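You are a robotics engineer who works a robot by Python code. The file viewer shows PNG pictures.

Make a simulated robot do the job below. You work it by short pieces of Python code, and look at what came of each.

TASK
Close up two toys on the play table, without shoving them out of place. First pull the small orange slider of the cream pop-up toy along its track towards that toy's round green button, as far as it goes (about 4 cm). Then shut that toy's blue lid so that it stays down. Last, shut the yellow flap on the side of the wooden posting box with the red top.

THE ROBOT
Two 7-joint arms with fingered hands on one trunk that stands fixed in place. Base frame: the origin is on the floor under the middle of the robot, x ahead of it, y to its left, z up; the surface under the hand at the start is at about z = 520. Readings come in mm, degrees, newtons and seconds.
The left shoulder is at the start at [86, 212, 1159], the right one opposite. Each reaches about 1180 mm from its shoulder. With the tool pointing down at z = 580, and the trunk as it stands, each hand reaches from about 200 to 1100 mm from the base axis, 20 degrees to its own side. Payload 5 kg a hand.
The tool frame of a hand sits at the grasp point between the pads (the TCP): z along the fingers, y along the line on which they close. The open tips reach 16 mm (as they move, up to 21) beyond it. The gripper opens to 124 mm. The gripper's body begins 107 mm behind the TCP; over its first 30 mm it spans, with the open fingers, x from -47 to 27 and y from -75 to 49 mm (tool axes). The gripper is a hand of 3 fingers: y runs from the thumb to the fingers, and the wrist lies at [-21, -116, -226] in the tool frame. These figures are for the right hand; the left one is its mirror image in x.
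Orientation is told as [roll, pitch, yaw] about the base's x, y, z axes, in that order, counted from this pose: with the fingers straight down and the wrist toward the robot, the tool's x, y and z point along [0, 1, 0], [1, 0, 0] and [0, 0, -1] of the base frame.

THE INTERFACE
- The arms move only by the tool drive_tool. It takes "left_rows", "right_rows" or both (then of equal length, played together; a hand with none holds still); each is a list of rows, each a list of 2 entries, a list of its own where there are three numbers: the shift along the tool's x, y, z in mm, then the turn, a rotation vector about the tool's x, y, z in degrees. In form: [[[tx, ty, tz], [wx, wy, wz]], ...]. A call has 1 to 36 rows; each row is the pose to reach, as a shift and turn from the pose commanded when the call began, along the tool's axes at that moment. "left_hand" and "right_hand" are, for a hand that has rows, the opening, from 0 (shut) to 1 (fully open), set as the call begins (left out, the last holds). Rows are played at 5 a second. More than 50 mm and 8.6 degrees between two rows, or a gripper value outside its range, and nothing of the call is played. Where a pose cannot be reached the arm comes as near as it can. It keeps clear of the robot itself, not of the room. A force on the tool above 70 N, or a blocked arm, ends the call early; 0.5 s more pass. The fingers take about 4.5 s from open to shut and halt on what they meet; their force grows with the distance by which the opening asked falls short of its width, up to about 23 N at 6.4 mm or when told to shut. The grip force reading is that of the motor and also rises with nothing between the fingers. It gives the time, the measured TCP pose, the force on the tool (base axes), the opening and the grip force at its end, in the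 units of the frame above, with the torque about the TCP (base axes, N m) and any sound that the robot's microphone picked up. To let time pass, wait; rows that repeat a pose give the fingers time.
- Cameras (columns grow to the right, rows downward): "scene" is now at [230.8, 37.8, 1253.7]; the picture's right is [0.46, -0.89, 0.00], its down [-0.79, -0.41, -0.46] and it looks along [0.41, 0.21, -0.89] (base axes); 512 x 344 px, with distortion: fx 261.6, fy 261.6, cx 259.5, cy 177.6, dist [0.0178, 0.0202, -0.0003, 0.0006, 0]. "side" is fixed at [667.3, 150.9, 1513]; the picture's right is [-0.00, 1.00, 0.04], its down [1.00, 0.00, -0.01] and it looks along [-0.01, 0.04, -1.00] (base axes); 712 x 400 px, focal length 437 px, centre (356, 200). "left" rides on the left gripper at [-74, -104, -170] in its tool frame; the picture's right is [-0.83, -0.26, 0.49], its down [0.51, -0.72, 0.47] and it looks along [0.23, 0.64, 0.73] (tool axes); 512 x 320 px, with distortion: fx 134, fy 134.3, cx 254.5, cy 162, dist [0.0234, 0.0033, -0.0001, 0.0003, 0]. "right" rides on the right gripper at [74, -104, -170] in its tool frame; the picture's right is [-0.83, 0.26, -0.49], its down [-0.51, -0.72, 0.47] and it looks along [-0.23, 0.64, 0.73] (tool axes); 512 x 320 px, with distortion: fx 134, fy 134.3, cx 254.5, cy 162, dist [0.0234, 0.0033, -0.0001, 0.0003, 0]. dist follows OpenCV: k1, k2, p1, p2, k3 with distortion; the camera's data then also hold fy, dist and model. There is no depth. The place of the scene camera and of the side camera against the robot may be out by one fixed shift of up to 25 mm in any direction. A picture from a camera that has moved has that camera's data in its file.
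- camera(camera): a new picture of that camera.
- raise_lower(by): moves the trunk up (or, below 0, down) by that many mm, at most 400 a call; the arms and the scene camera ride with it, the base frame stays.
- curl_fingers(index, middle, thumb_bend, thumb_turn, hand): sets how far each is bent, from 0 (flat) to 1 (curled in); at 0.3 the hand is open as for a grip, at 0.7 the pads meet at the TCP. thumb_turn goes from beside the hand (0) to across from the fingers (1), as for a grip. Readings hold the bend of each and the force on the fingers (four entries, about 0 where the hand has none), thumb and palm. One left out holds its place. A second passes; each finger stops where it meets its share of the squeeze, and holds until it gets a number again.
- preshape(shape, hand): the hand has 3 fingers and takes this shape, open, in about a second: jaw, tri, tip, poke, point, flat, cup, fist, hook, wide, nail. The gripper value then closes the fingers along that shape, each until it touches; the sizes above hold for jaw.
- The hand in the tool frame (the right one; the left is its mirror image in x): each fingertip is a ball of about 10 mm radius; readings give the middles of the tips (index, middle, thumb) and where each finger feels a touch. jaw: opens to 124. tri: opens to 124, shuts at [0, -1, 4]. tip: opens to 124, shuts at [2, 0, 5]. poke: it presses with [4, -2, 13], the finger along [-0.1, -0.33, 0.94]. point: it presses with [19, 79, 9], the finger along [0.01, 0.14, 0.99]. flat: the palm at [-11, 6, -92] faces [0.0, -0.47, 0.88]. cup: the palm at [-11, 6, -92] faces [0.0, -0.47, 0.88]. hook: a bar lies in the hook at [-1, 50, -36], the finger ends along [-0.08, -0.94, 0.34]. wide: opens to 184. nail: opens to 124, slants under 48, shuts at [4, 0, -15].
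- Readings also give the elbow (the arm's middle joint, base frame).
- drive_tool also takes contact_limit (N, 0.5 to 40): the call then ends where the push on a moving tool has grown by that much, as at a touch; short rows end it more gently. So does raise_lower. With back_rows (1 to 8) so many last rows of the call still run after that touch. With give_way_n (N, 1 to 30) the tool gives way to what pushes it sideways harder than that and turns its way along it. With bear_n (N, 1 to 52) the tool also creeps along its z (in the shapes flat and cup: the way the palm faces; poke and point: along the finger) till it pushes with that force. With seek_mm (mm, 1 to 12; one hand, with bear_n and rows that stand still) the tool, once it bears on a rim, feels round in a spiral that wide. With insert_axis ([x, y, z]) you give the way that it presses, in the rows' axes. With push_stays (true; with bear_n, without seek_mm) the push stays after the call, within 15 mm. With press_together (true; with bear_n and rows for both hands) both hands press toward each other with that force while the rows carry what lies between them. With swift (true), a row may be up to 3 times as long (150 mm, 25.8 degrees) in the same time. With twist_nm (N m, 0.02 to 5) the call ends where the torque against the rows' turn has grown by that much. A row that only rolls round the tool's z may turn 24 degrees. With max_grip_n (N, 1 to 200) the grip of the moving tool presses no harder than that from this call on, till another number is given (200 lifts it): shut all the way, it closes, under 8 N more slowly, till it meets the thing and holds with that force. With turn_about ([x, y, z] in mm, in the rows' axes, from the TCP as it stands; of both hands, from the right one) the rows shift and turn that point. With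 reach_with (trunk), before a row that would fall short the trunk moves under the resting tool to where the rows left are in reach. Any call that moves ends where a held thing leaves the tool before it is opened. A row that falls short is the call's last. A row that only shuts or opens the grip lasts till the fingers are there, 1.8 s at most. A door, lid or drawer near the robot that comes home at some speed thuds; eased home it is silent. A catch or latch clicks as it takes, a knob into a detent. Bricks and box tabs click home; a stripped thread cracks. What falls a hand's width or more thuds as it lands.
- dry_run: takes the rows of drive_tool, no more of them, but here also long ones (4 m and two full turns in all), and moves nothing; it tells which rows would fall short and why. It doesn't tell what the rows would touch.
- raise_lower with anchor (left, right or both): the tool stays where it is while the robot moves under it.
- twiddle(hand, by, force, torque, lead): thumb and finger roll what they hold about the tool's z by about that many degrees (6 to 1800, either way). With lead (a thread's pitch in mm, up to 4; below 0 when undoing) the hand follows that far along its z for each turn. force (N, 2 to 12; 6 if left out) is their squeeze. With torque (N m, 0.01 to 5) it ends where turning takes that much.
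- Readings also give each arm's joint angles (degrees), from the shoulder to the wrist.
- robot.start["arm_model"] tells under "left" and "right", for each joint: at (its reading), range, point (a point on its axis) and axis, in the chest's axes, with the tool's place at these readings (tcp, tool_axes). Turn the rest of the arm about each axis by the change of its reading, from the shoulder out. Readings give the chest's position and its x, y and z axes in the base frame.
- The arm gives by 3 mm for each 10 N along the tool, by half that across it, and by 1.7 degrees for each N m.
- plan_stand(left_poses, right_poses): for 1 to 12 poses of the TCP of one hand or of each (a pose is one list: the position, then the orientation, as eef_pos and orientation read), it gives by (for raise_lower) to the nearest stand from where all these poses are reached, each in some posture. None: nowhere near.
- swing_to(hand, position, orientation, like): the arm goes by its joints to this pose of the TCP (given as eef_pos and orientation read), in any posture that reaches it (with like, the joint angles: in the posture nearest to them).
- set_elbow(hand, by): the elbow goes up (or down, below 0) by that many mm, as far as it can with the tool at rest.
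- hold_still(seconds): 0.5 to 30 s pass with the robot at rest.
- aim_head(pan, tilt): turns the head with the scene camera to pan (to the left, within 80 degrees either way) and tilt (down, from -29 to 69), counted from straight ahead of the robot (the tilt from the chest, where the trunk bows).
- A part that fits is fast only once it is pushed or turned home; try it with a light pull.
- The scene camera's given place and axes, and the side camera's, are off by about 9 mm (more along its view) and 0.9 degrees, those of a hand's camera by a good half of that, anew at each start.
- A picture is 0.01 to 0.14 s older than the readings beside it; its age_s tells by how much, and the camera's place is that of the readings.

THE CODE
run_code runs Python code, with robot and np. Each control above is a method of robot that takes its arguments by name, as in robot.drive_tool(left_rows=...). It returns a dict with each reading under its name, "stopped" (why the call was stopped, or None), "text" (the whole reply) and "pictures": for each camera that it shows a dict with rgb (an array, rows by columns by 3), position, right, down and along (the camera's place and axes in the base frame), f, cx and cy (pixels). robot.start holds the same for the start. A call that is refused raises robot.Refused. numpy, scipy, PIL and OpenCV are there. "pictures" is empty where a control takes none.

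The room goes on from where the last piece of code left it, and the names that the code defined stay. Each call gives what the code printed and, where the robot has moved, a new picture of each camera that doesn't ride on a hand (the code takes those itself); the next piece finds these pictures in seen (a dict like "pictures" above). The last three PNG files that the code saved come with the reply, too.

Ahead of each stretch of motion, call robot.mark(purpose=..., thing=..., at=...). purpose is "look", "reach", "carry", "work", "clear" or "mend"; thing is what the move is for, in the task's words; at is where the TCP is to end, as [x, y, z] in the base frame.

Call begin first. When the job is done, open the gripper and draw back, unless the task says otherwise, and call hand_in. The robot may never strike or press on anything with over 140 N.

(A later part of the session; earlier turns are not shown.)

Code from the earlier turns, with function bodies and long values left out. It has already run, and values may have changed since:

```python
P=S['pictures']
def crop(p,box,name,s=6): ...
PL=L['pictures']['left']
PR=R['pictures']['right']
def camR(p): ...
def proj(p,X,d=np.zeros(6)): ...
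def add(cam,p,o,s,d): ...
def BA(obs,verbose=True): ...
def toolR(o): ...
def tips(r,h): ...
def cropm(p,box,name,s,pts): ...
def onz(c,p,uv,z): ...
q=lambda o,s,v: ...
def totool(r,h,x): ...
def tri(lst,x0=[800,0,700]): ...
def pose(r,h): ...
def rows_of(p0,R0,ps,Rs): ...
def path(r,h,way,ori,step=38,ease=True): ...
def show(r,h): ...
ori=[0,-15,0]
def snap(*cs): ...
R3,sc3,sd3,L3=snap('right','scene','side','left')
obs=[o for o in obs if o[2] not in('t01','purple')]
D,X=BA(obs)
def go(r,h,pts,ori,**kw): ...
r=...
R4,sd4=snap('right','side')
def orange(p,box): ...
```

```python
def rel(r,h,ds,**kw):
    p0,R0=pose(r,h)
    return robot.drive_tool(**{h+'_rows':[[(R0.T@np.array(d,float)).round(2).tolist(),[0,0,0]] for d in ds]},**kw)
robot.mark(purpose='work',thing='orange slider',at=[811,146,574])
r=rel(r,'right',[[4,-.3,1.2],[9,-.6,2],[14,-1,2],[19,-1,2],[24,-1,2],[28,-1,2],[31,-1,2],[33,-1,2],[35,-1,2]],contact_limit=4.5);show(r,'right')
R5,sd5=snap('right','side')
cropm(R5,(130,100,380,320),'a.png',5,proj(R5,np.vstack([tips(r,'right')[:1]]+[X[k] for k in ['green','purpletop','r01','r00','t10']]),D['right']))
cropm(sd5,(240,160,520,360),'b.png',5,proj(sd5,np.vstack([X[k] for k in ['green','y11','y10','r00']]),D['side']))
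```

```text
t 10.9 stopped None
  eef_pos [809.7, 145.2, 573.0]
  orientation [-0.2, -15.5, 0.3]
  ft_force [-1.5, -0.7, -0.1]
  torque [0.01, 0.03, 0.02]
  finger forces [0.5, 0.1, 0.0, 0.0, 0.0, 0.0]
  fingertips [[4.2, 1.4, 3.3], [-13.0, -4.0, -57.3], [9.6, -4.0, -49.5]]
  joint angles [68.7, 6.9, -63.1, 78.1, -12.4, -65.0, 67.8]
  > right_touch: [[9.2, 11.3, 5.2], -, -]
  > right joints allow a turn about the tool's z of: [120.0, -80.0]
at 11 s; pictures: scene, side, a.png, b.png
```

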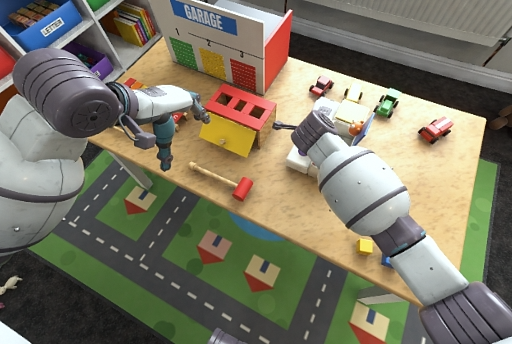

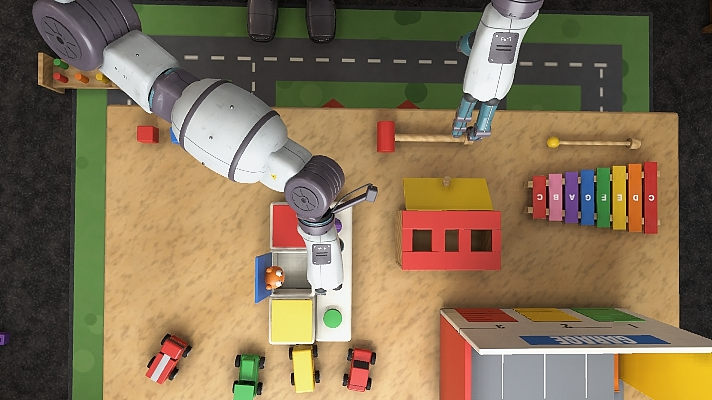

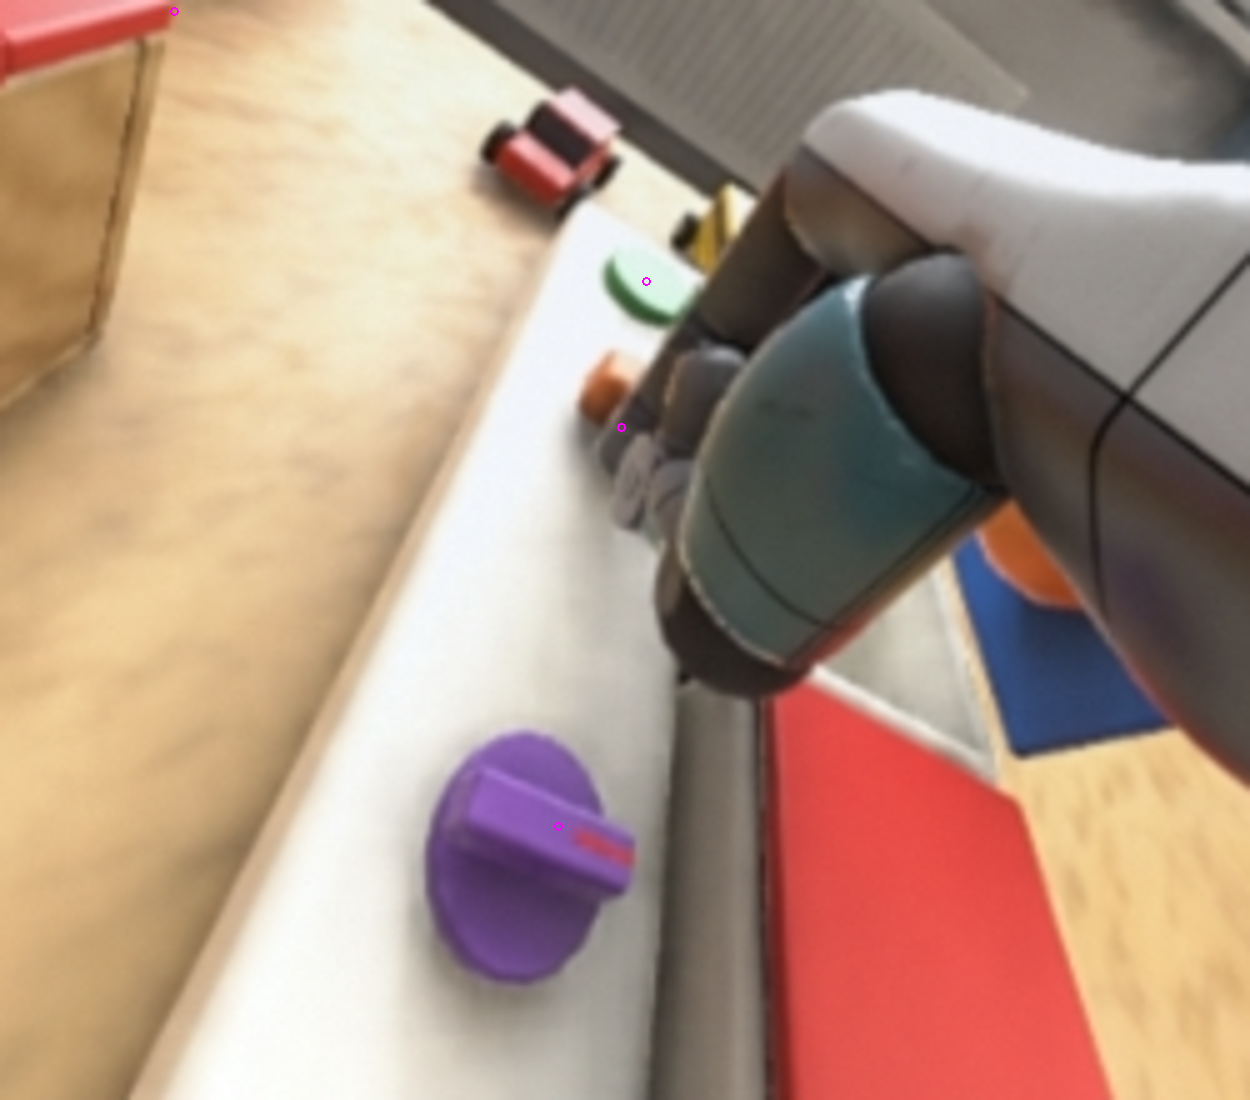

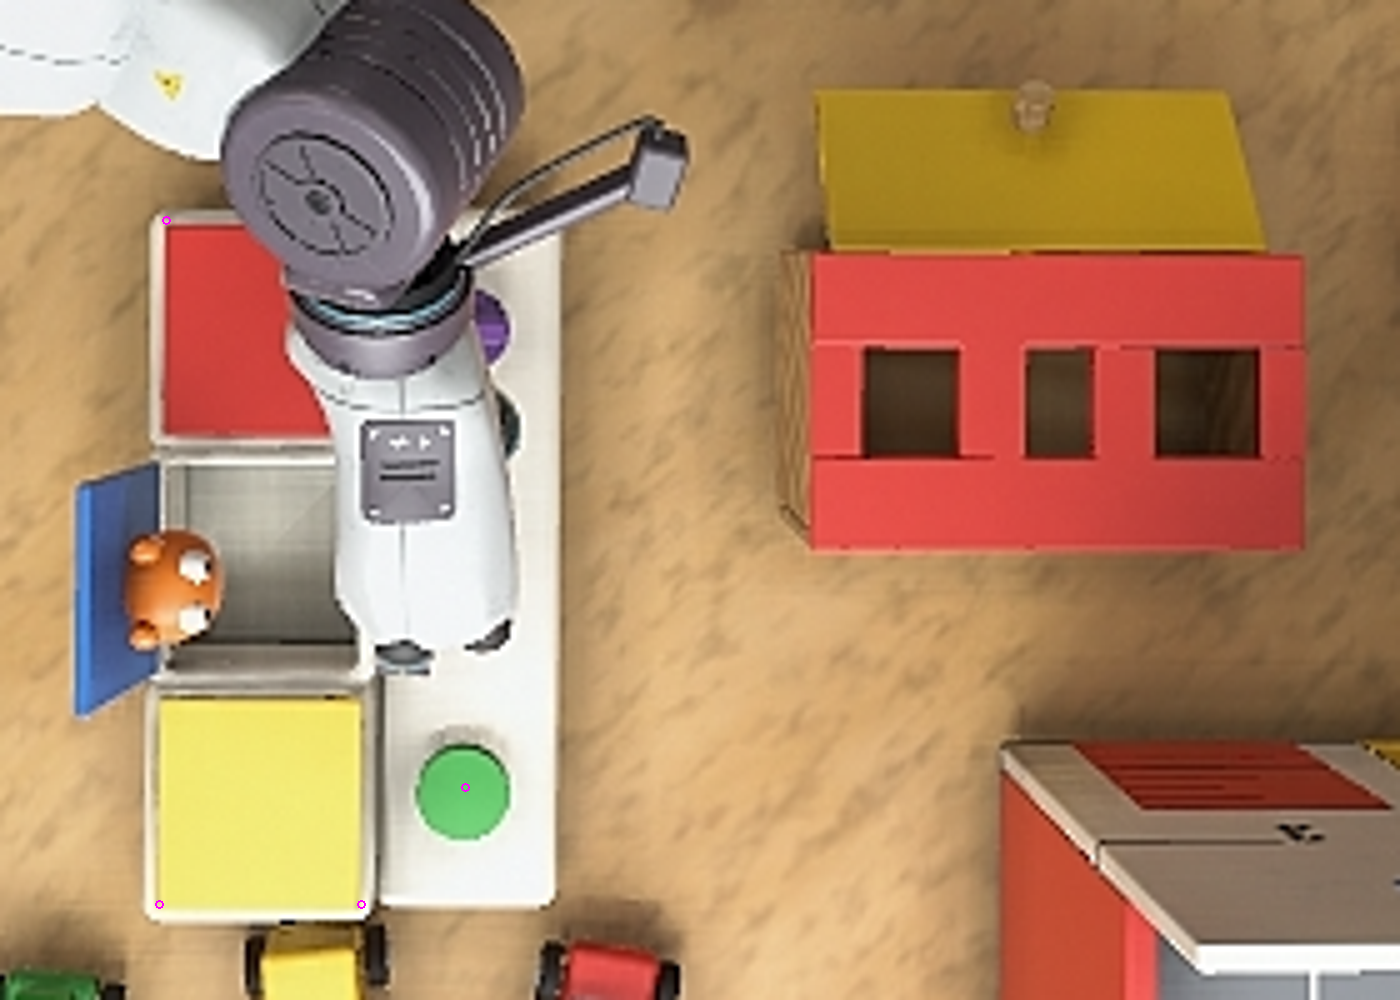

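```python
ori2=[15,-25,45];tipc=np.array([4.2,0.5,4.0]);off=toolR(ori2)@tipc;print(off)
start=np.array([808,-19,649])-off
rows,ps=path(r,'right',[[805,143,602],[803,115,665],[804,60,702],[805,5,702],[806,-21,678],start],ori2,step=30)
print(ps.round())
H=np.array([21.5,581.])
def lidpt(th,rho=68):
    t=np.radians(th);c=H+rho*np.array([np.cos(t),np.sin(t)])+13*np.array([-np.sin(t),np.cos(t)])
    return np.array([808,c[0],c[1]])-off
p0,R0=pose(r,'right')
dr=robot.dry_run(right_rows=rows+rows_of(p0,R0,[lidpt(t) for t in (100,60,30,0)],[toolR(ori2)]*4));print(dr['text'])
if 'every row is in reach' in dr['text']:
    robot.mark(purpose='reach',thing='blue lid',at=start.round().tolist())
    r=robot.drive_tool(right_rows=rows);show(r,'right')
    R6,sd6,L6=snap('right','side','left')
    cropm(R6,(130,80,380,300),'a.png',5,proj(R6,np.vstack([tips(r,'right')[:1]]+[X[k]+[2,0,0] for k in ['b0','b1','green']]),D['right']))
    cropm(sd6,(200,160,400,360),'b.png',5,proj(sd6,np.vstack([tips(r,'right')[:1]]+[X[k] for k in ['green','slider','y11','y10','r00']]),D['side']))
    cropm(L6,(260,20,390,150),'c.png',8,proj(L6,tips(r,'right')[:1],D['left']))
```

```text
[-2.45050834  4.75089997 -2.30520245]
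[[808. 145. 584.]
 [805. 143. 601.]
 [803. 139. 621.]
 [803. 129. 644.]
 [803. 114. 666.]
 [803.  94. 685.]
 [804.  69. 699.]
 [804.  42. 706.]
 [805.  15. 705.]
 [805.  -7. 695.]
 [806. -21. 679.]
 [808. -24. 663.]
 [810. -24. 651.]]
every row is in reach
right fingertips at the last pose, as now bent (base frame): [[810.0, 89.0, 594.0], [813.0, 47.0, 641.0], [797.0, 63.0, 640.0]]
t 14.2 stopped None
  eef_pos [811.4, -24.7, 650.8]
  orientation [15.3, -24.9, 44.8]
  ft_force [-0.4, -0.3, 0.0]
  torque [0.06, 0.02, -0.03]
  finger forces [0.0, 0.1, 0.0, 0.0, 0.0, 0.0]
  fingertips [[4.2, 1.5, 3.8], [-13.0, -4.0, -57.3], [9.6, -4.0, -49.5]]
  joint angles [84.2, 39.1, -76.1, 82.6, 109.3, -18.3, -37.0]
  > right joints allow a turn about the tool's z of: [0.0, -150.0]
at 14 s; pictures: scene, side, a.png, b.png, c.png
```

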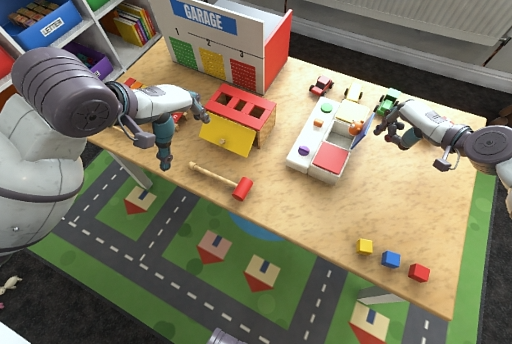

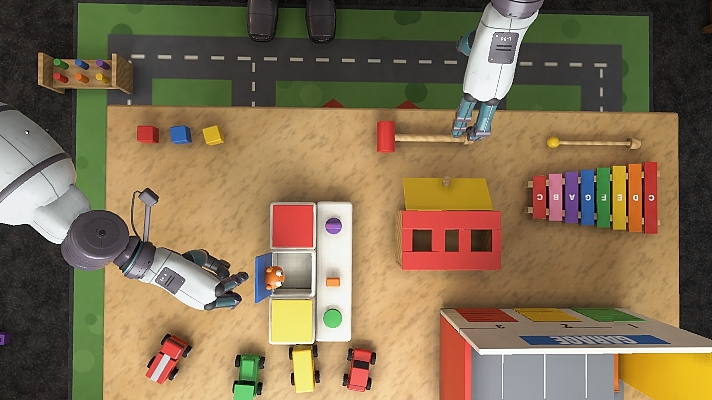

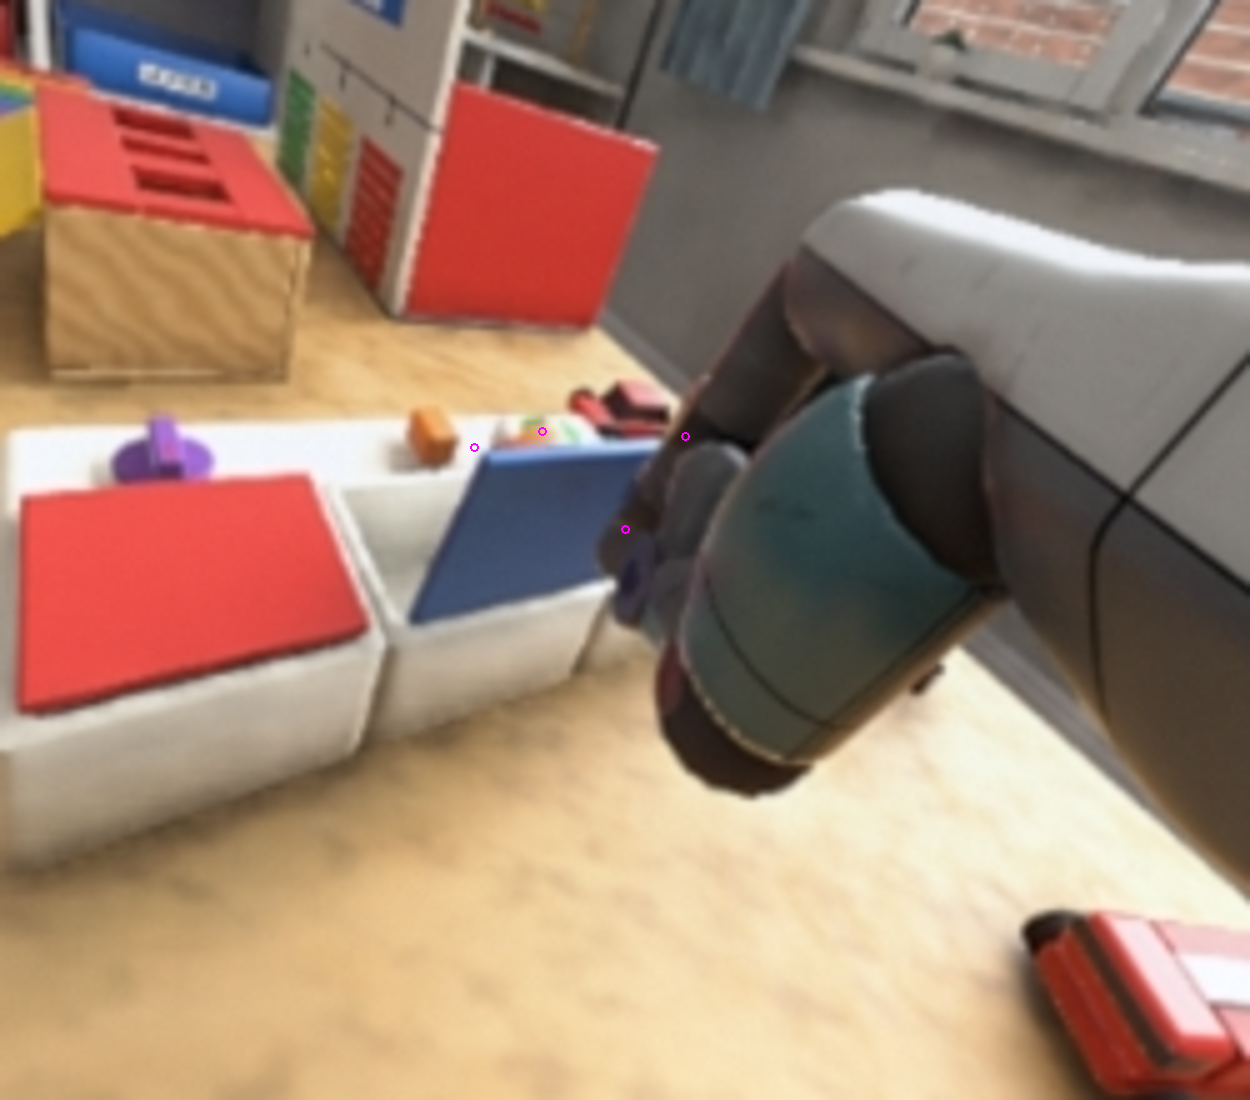

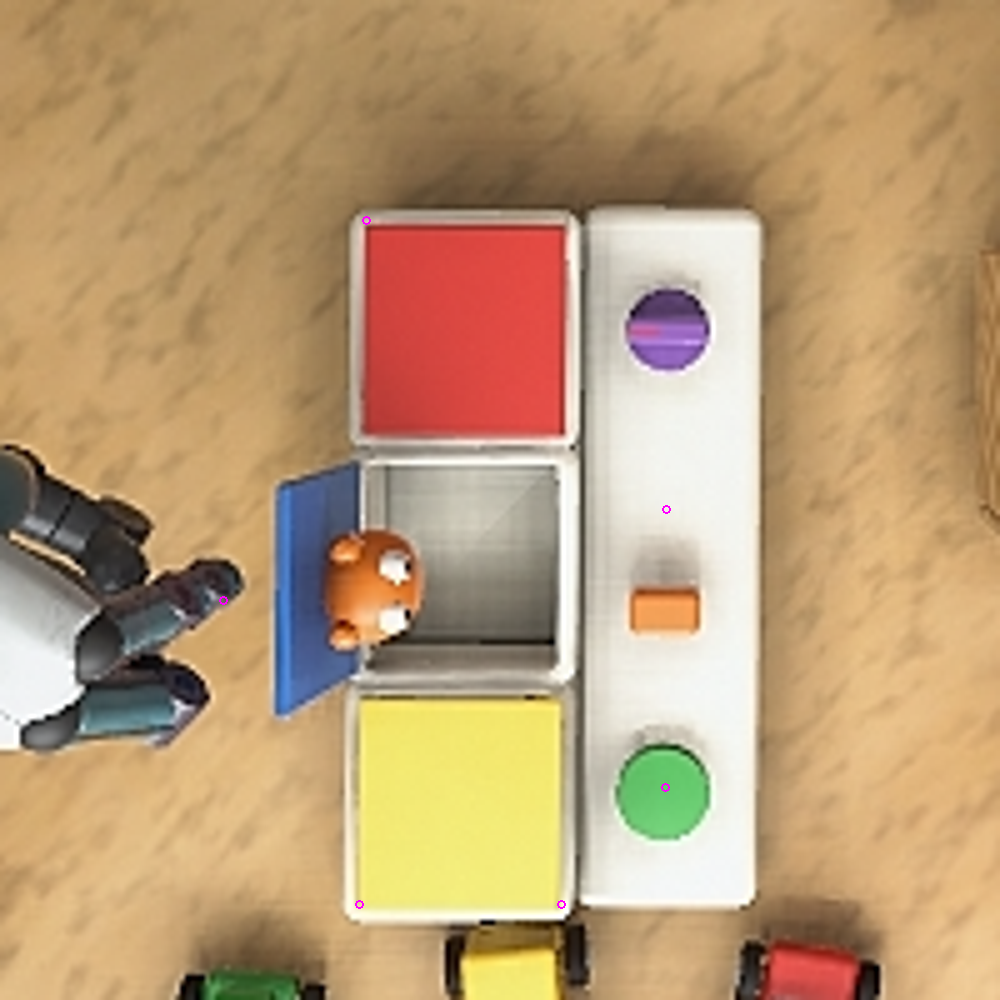

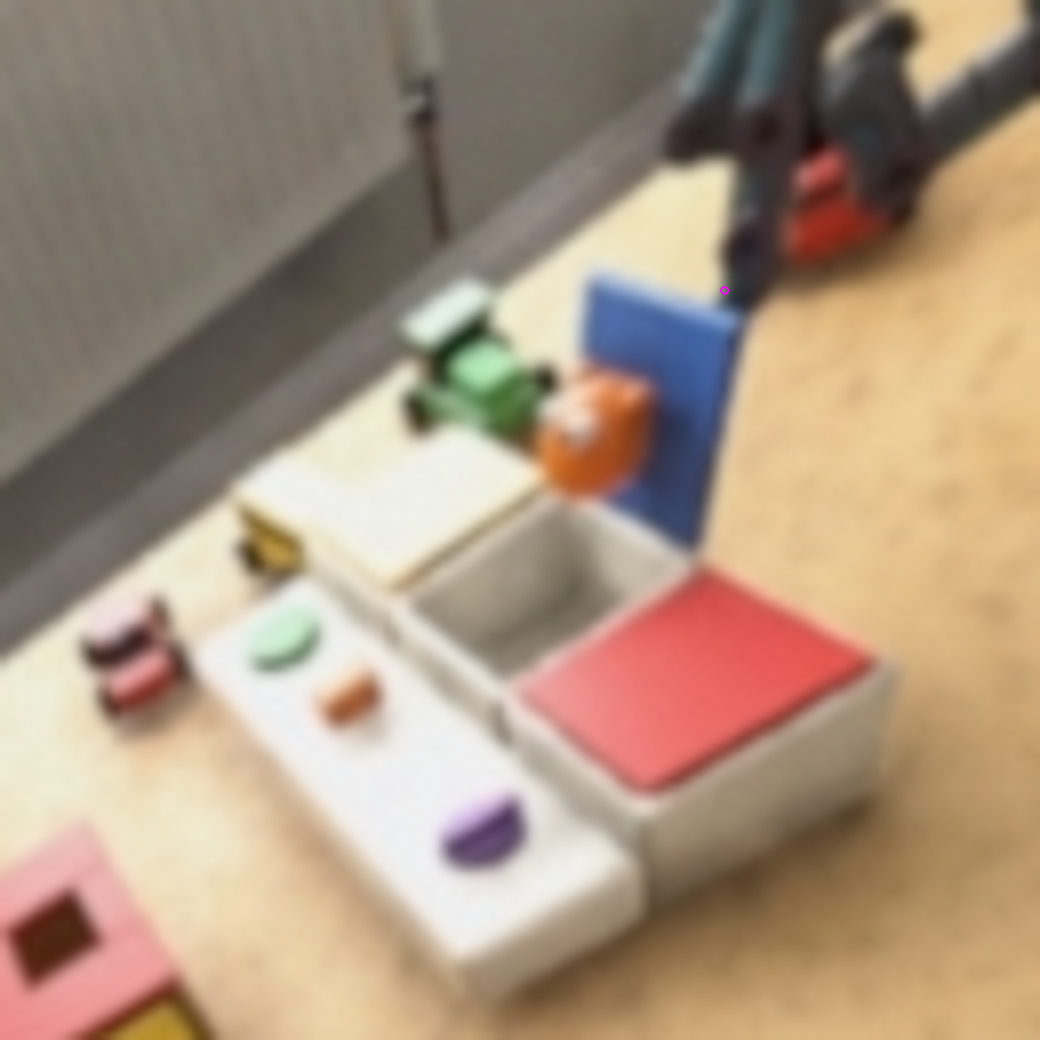

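```python
robot.mark(purpose='work',thing='blue lid',at=lidpt(0).round().tolist())
r=go(r,'right',[lidpt(t)+[2,0,0] for t in (105,98,90,81,72,63,54,45,36,28,21,16)],ori2);show(r,'right')
R7,=snap('right')
cropm(R7,(130,80,380,300),'a.png',4,proj(R7,tips(r,'right')[:1],D['right']))
if r['stopped'] is None and np.linalg.norm(r['right_ft_force'])<8:
    r=go(r,'right',[lidpt(t)+[2,0,0] for t in (12,8,5,3,1.5,0,-1.5,-3)],ori2,contact_limit=5);show(r,'right')
R8,sd8=snap('right','side')
cropm(R8,(130,80,380,300),'b.png',5,proj(R8,tips(r,'right')[:1],D['right']))
cropm(sd8,(200,160,400,360),'c.png',5,proj(sd8,np.vstack([tips(r,'right')[:1]]+[X[k] for k in ['green','slider','y11','y10','r00']]),D['side']))
```

```text
t 17.2 stopped None
  eef_pos [812.5, 80.1, 613.8]
  orientation [15.3, -24.9, 44.7]
  ft_force [0.1, -0.2, 0.4]
  torque [0.03, 0.0, -0.01]
  finger forces [0.4, 0.0, 0.1, 0.0, 0.1, 0.0]
  fingertips [[4.2, 1.5, 3.8], [-13.0, -4.0, -57.3], [9.6, -4.0, -49.5]]
  joint angles [87.5, 29.4, -85.0, 77.1, 101.7, -10.6, -26.6]
  > right_touch: [[7.3, 5.5, 15.5], -, -]
  > right joints allow a turn about the tool's z of: [0.0, 0.0]
t 19.6 stopped stopped in row 8 (right hand): the force on the tool changed by as much as was asked; the commanded pose now lies on the row's line, as far along as the tool got
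  eef_pos [812.9, 84.6, 597.1]
  orientation [14.7, -25.3, 45.1]
  ft_force [-0.1, -0.3, 3.0]
  torque [0.0, -0.01, 0.01]
  finger forces [2.3, 0.1, 0.0, 0.0, 0.1, 0.1]
  fingertips [[5.4, -0.1, 5.0], [-13.0, -4.0, -57.3], [9.6, -4.0, -49.5]]
  joint angles [84.7, 27.8, -82.0, 74.7, 102.3, -11.4, -30.9]
  > right_touch: [[-1.6, 2.0, 12.3], -, -]
  > right joints allow a turn about the tool's z of: [0.0, -140.0]
  > heard: thud
  > stopped in row 8 (right hand): the force on the tool changed by as much as was asked; the commanded pose now lies on the row's line, as far along as the tool got
at 20 s; pictures: scene, side, a.png, b.png, c.png
```

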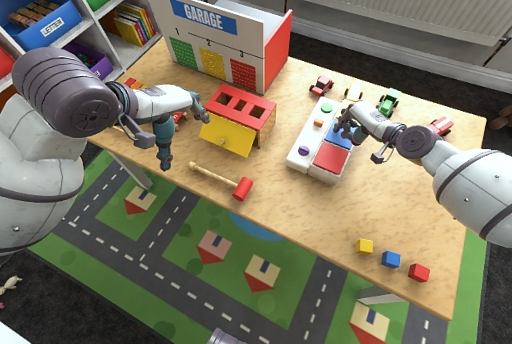

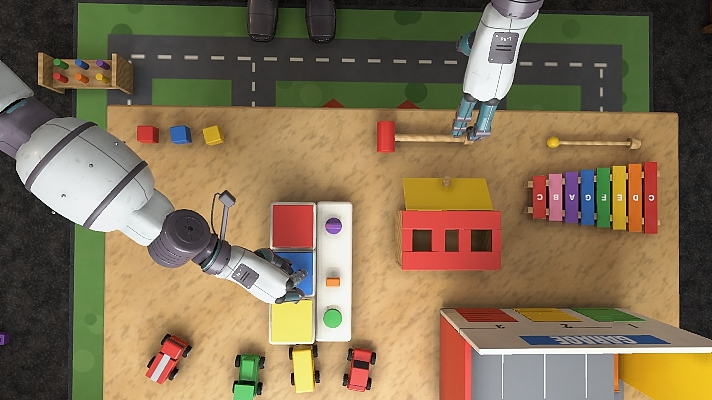

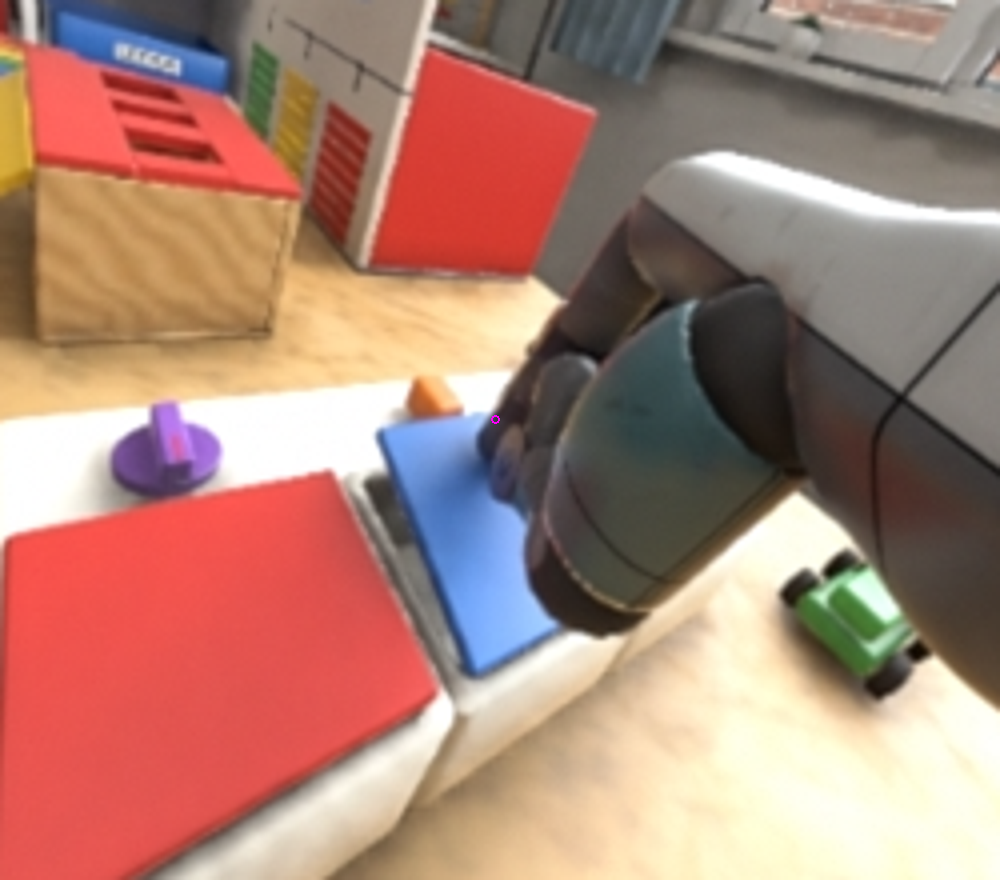

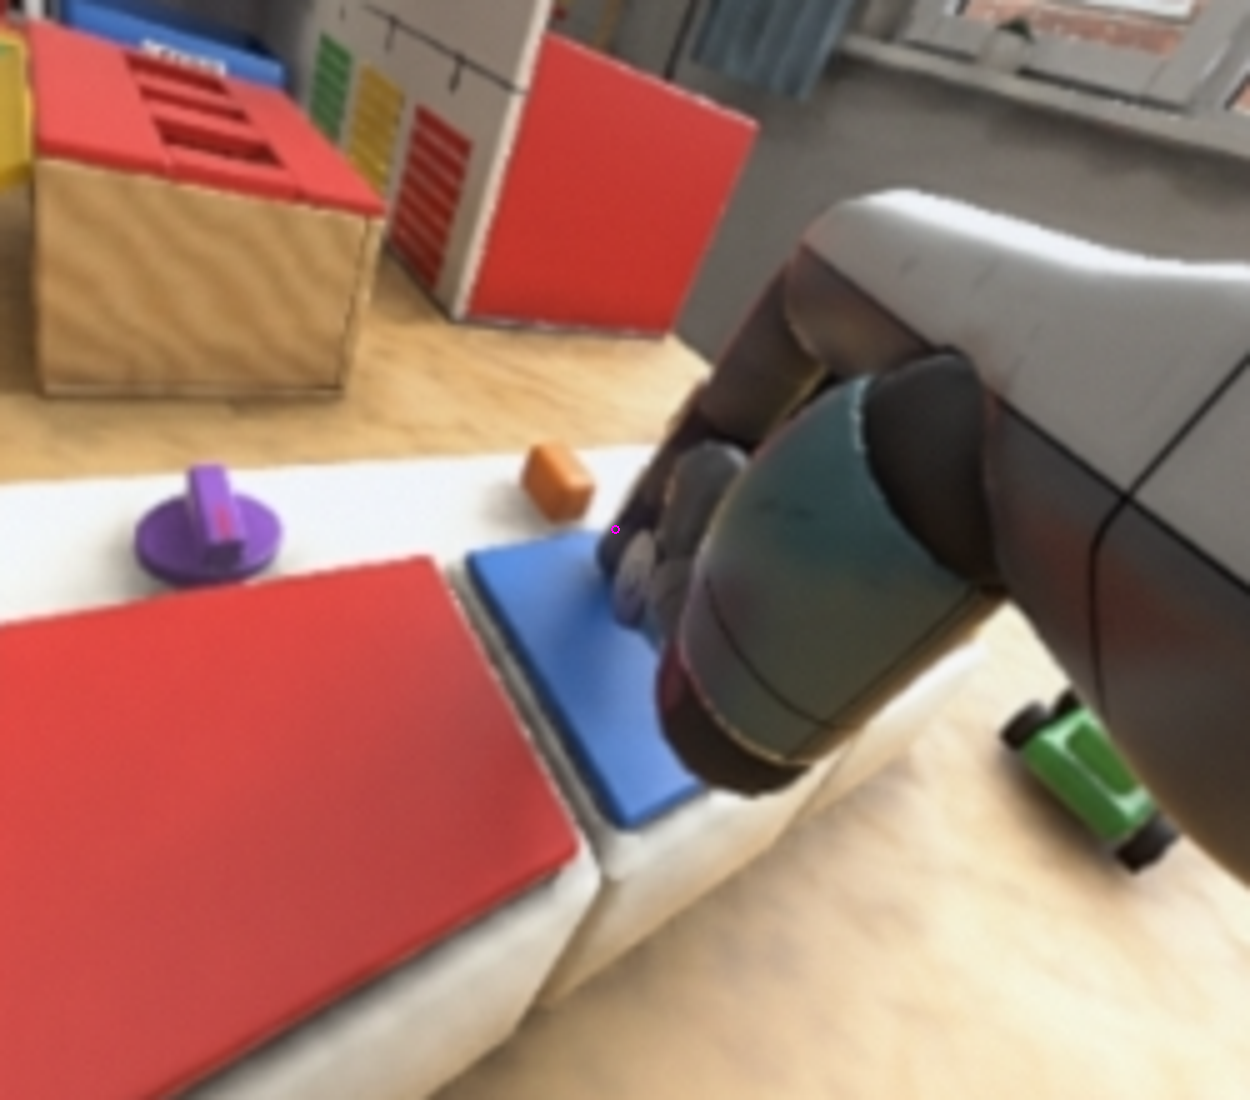

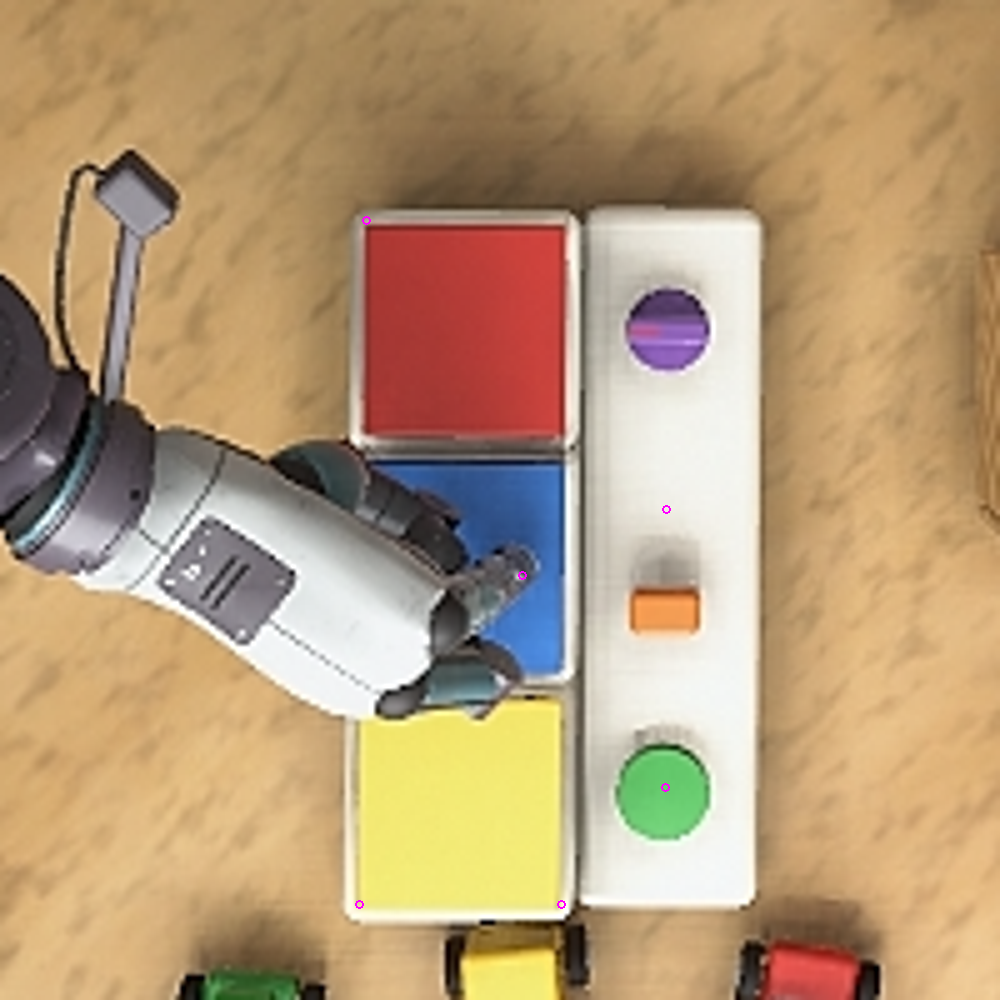

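```python
robot.mark(purpose='clear',thing='blue lid',at=[811,75,627])
r=rel(r,'right',[[0,-1,6],[0,-4,17],[-1,-9,30]]);show(r,'right')
R9,sd9,sc9=snap('right','side','scene')
cropm(R9,(60,60,380,300),'a.png',4,proj(R9,tips(r,'right')[:1],D['right']))
crop(sc9,(180,60,400,210),'b.png',6)
# flap hinge
print('hinge -y end',tri([('right',R3,q((0,0),3,(243,517))),('scene',P['scene'],q((180,60),6,(458,430))),('left',PL,q((220,40),7,(432,735))),('side',P['side'],q((240,160),5,(829,249)))],[680,300,600]))
print('flap corner',X['f0'],X['f1'],X['knob'])
print('hammer',onz('side',P['side'],(386,121),545),onz('side',P['side'],(386,152),545),onz('side',P['side'],(430,138),538),onz('side',P['side'],(470,139),535),'xylo',onz('side',P['side'],(527,180),540),'beater',onz('side',P['side'],(552,142),535))
```

```text
t 20.6 stopped None
  eef_pos [811.0, 74.2, 626.5]
  orientation [14.5, -25.4, 44.8]
  ft_force [0.3, -0.8, -0.8]
  torque [0.02, 0.0, -0.01]
  finger forces [0.1, 0.0, 0.0, 0.0, 0.0, 0.0]
  fingertips [[5.8, 1.7, 3.9], [-13.0, -4.0, -57.3], [9.6, -4.0, -49.5]]
  joint angles [89.2, 30.6, -86.8, 79.1, 97.7, -9.5, -21.6]
  > right joints allow a turn about the tool's z of: [0.0, 0.0]
hinge -y end (array([675.3, 296.8, 612.8]), np.float64(0.73))
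flap corner [608.20610749 298.34114844 562.32113796] [608.3524748  478.15602608 560.42548444] [614.13517525 388.14417663 581.71211378]
hammer [481.6 263.8 545. ] [549.6 263.7 545. ] [517.2 362.3 538. ] [518.4 452.8 535. ] xylo [609.9 579.2 540. ] beater [524.  639.2 535. ]
at 21 s; pictures: scene, side, a.png, b.png
```

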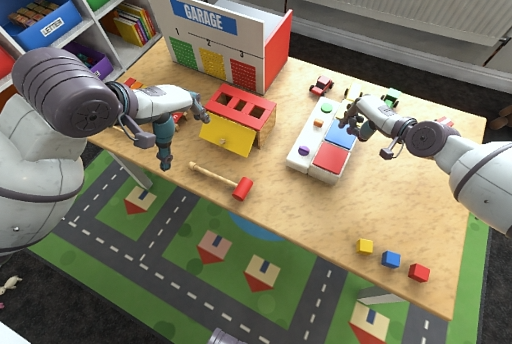

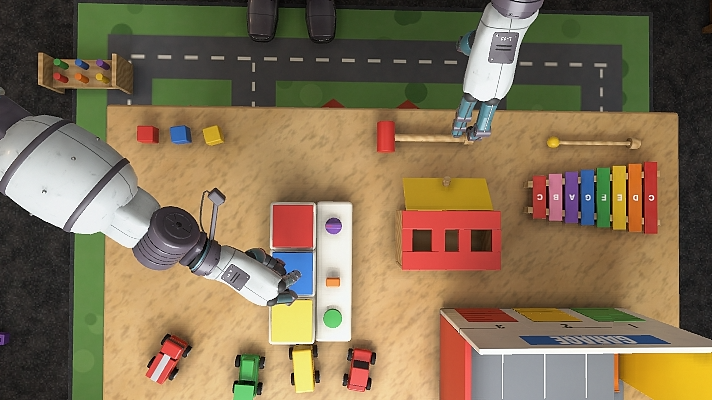

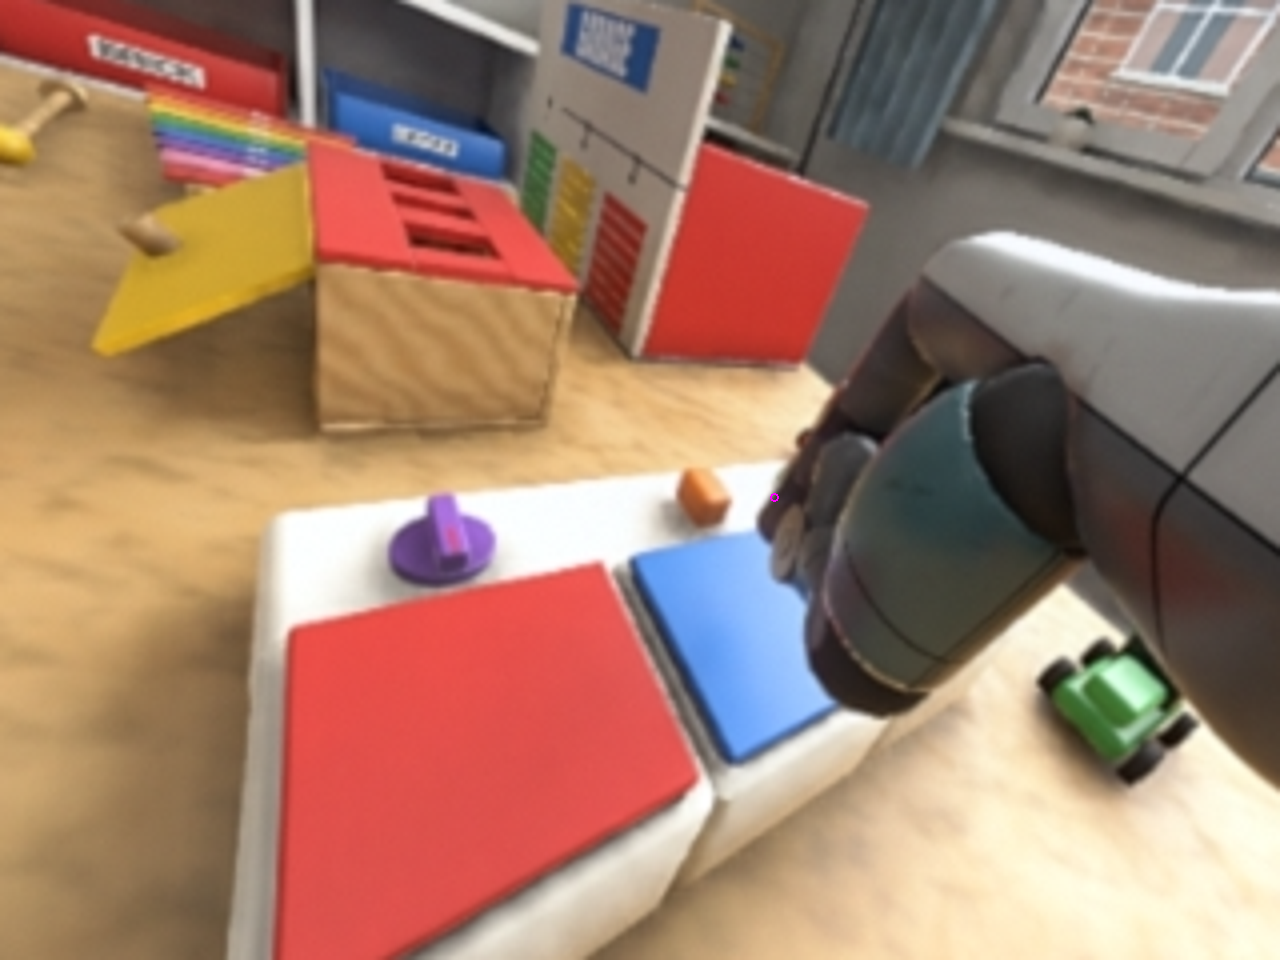

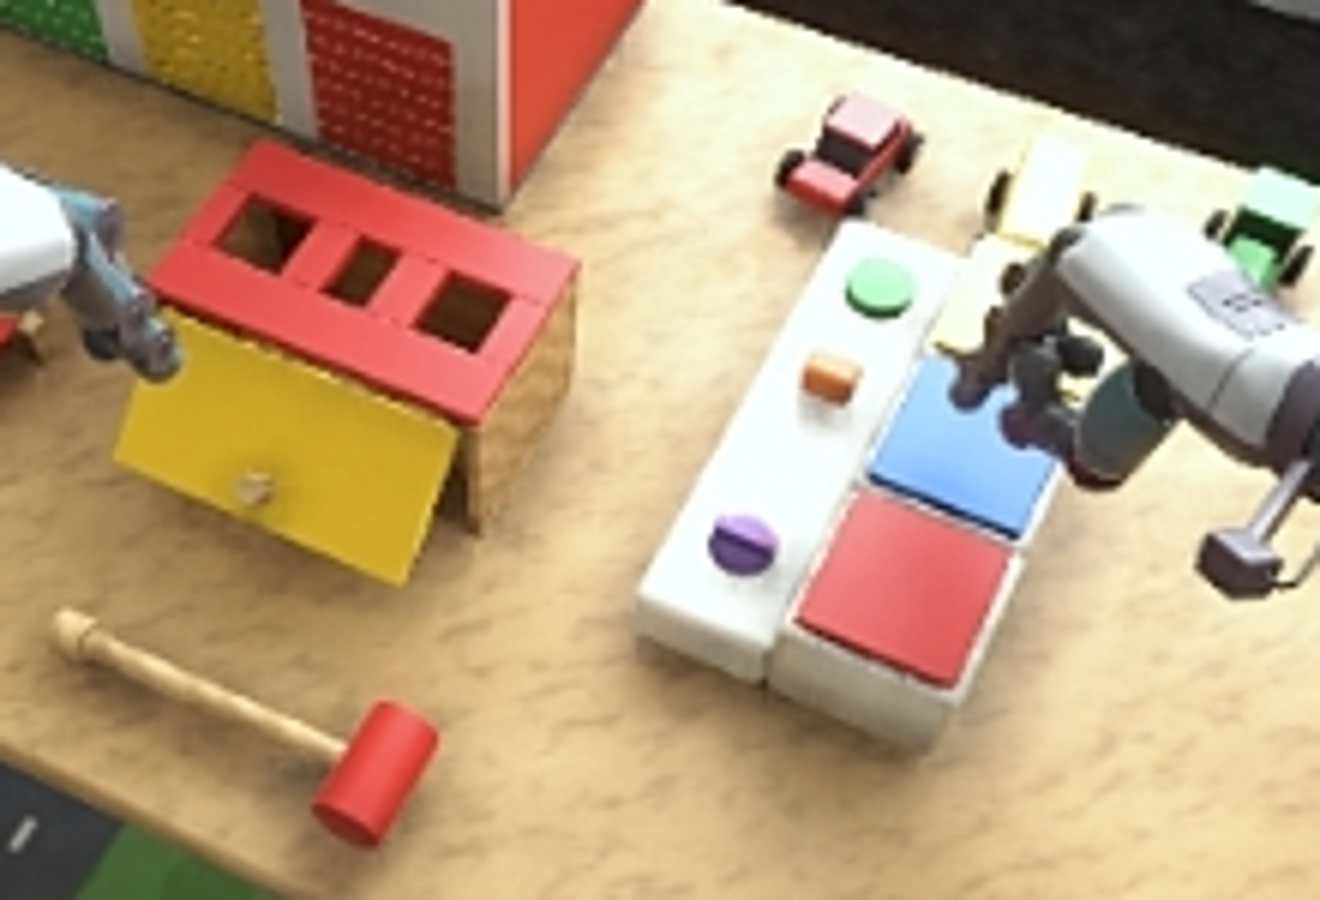

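```python
rows,ps=path(r,'right',[[811,-40,745]],[8,-18,40],step=42)
print(robot.dry_run(right_rows=rows)['text'])
robot.mark(purpose='clear',thing='blue lid',at=[811,-40,745])
r=robot.drive_tool(right_rows=rows,right_hand=1);show(r,'right');print(r['right_shape'],r['right_finger_gap'])
ori3=[0,-12,0];tipL=np.array([-19,77.5,0.]);offL=toolR(ori3)@tipL
HF=np.array([679.5,612.])
def flappt(th,rho=60):
    t=np.radians(th);c=HF+rho*np.array([-np.sin(t),-np.cos(t)])+13*np.array([-np.cos(t),np.sin(t)])
    return np.array([c[0],414,c[1]])-offL
robot.mark(purpose='reach',thing='yellow flap',at=flappt(68).round().tolist())
r=robot.preshape(shape='point',hand='left');show(r,'left')
rows,ps=path(r,'left',[flappt(68)],ori3,step=36);print(ps.round())
p0,R0=pose(r,'left')
print(robot.dry_run(left_rows=rows+rows_of(p0,R0,[flappt(t) for t in (50,25,0)],[toolR(ori3)]*3))['text'])
```

```text
every row is in reach
right fingertips at the last pose, as now bent (base frame): [[811.0, -34.0, 743.0], [811.0, -69.0, 796.0], [797.0, -51.0, 793.0]]
t 22.3 stopped None
  eef_pos [813.5, -39.1, 745.8]
  orientation [8.1, -17.9, 40.3]
  ft_force [0.0, 0.7, -0.2]
  torque [-0.01, -0.04, 0.0]
  finger forces [0.0, 0.1, 0.0, 0.0, 0.1, 0.0]
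  fingertips [[5.8, 1.7, 3.9], [-13.0, -4.0, -57.3], [9.6, -4.0, -49.5]]
  joint angles [97.4, 44.0, -84.1, 95.8, 62.7, -25.2, 19.2]
  > right joints allow a turn about the tool's z of: [160.0, 0.0]
poke 0.0
t 23.9 stopped None
  eef_pos [475.6, 365.9, 783.9]
  orientation [0.0, 0.0, 0.0]
  ft_force [-0.1, 0.7, -0.2]
  torque [0.03, -0.05, -0.01]
  finger forces [0.0, 0.1, 0.0, 0.0, 0.0, 0.1]
  fingertips [[-18.1, 79.9, -1.0], [13.7, -8.4, -67.1], [-24.9, 40.8, -33.3]]
  joint angles [12.8, 37.5, 19.8, 143.5, 36.7, -87.1, 19.2]
[[481. 371. 769.]
 [489. 379. 745.]
 [499. 389. 716.]
 [509. 399. 685.]
 [520. 410. 653.]
 [530. 420. 624.]
 [538. 428. 601.]
 [543. 433. 585.]]
every row is in reach
left fingertips at the last pose, as now bent (base frame): [[669.0, 415.0, 553.0], [568.0, 448.0, 600.0], [624.0, 410.0, 577.0]]
at 24 s; pictures: scene, side
```

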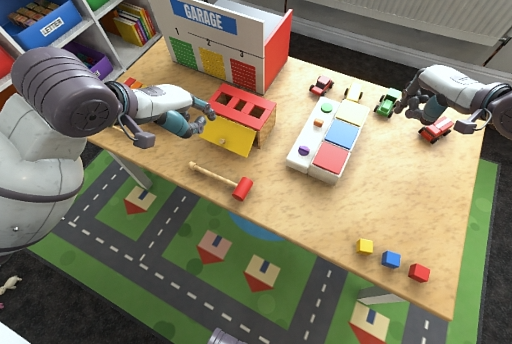

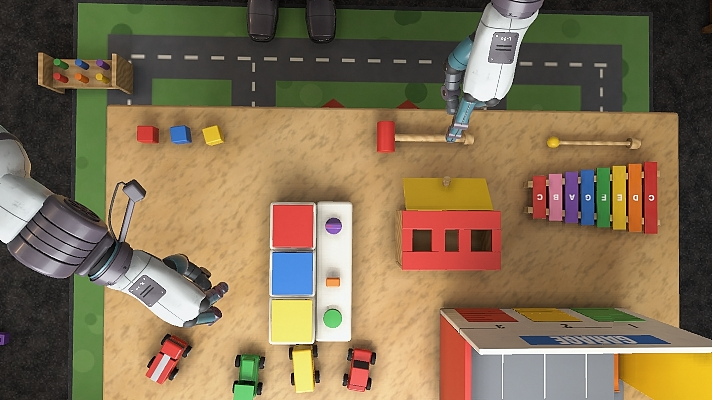

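```python
tipL=np.array([-18.3,79.5,0.]);offL=toolR(ori3)@tipL
rows,ps=path(r,'left',[flappt(66)],ori3,step=34)
robot.mark(purpose='reach',thing='yellow flap',at=flappt(66).round().tolist())
r=robot.drive_tool(left_rows=rows);show(r,'left');print(tips(r,'left').round(1))
Ra,La,sda,sca=snap('right','left','side','scene')
cropm(Ra,(20,60,240,220),'a.png',6,proj(Ra,tips(r,'left')[:1],D['right']))
cropm(La,(130,60,400,260),'b.png',5,proj(La,np.vstack([tips(r,'left')[:1]]+[X[k] for k in ['f0','f1','knob','t00','t10','foot00']]),D['left']))
cropm(sda,(370,110,530,290),'c.png',6,proj(sda,tips(r,'left')[:1],D['side']))
```

```text
t 26.3 stopped None
  eef_pos [541.9, 432.5, 582.8]
  orientation [0.1, -11.9, 0.3]
  ft_force [0.6, -0.4, -0.3]
  torque [0.01, 0.01, -0.02]
  finger forces [0.1, 0.0, 0.0, 0.0, 0.0, 0.0]
  fingertips [[-19.5, 78.2, -0.7], [13.3, -8.5, -68.8], [-23.4, 36.6, -33.3]]
  joint angles [7.1, 28.2, 14.4, 117.7, 29.7, -46.7, 2.3]
  > left joints allow a turn about the tool's z of: [220.0, -40.0]
[[618.4 413.4 599.6]
 [519.3 445.6 648.4]
 [571.  409.2 622.9]]
at 26 s; pictures: scene, side, a.png, b.png, c.png
```

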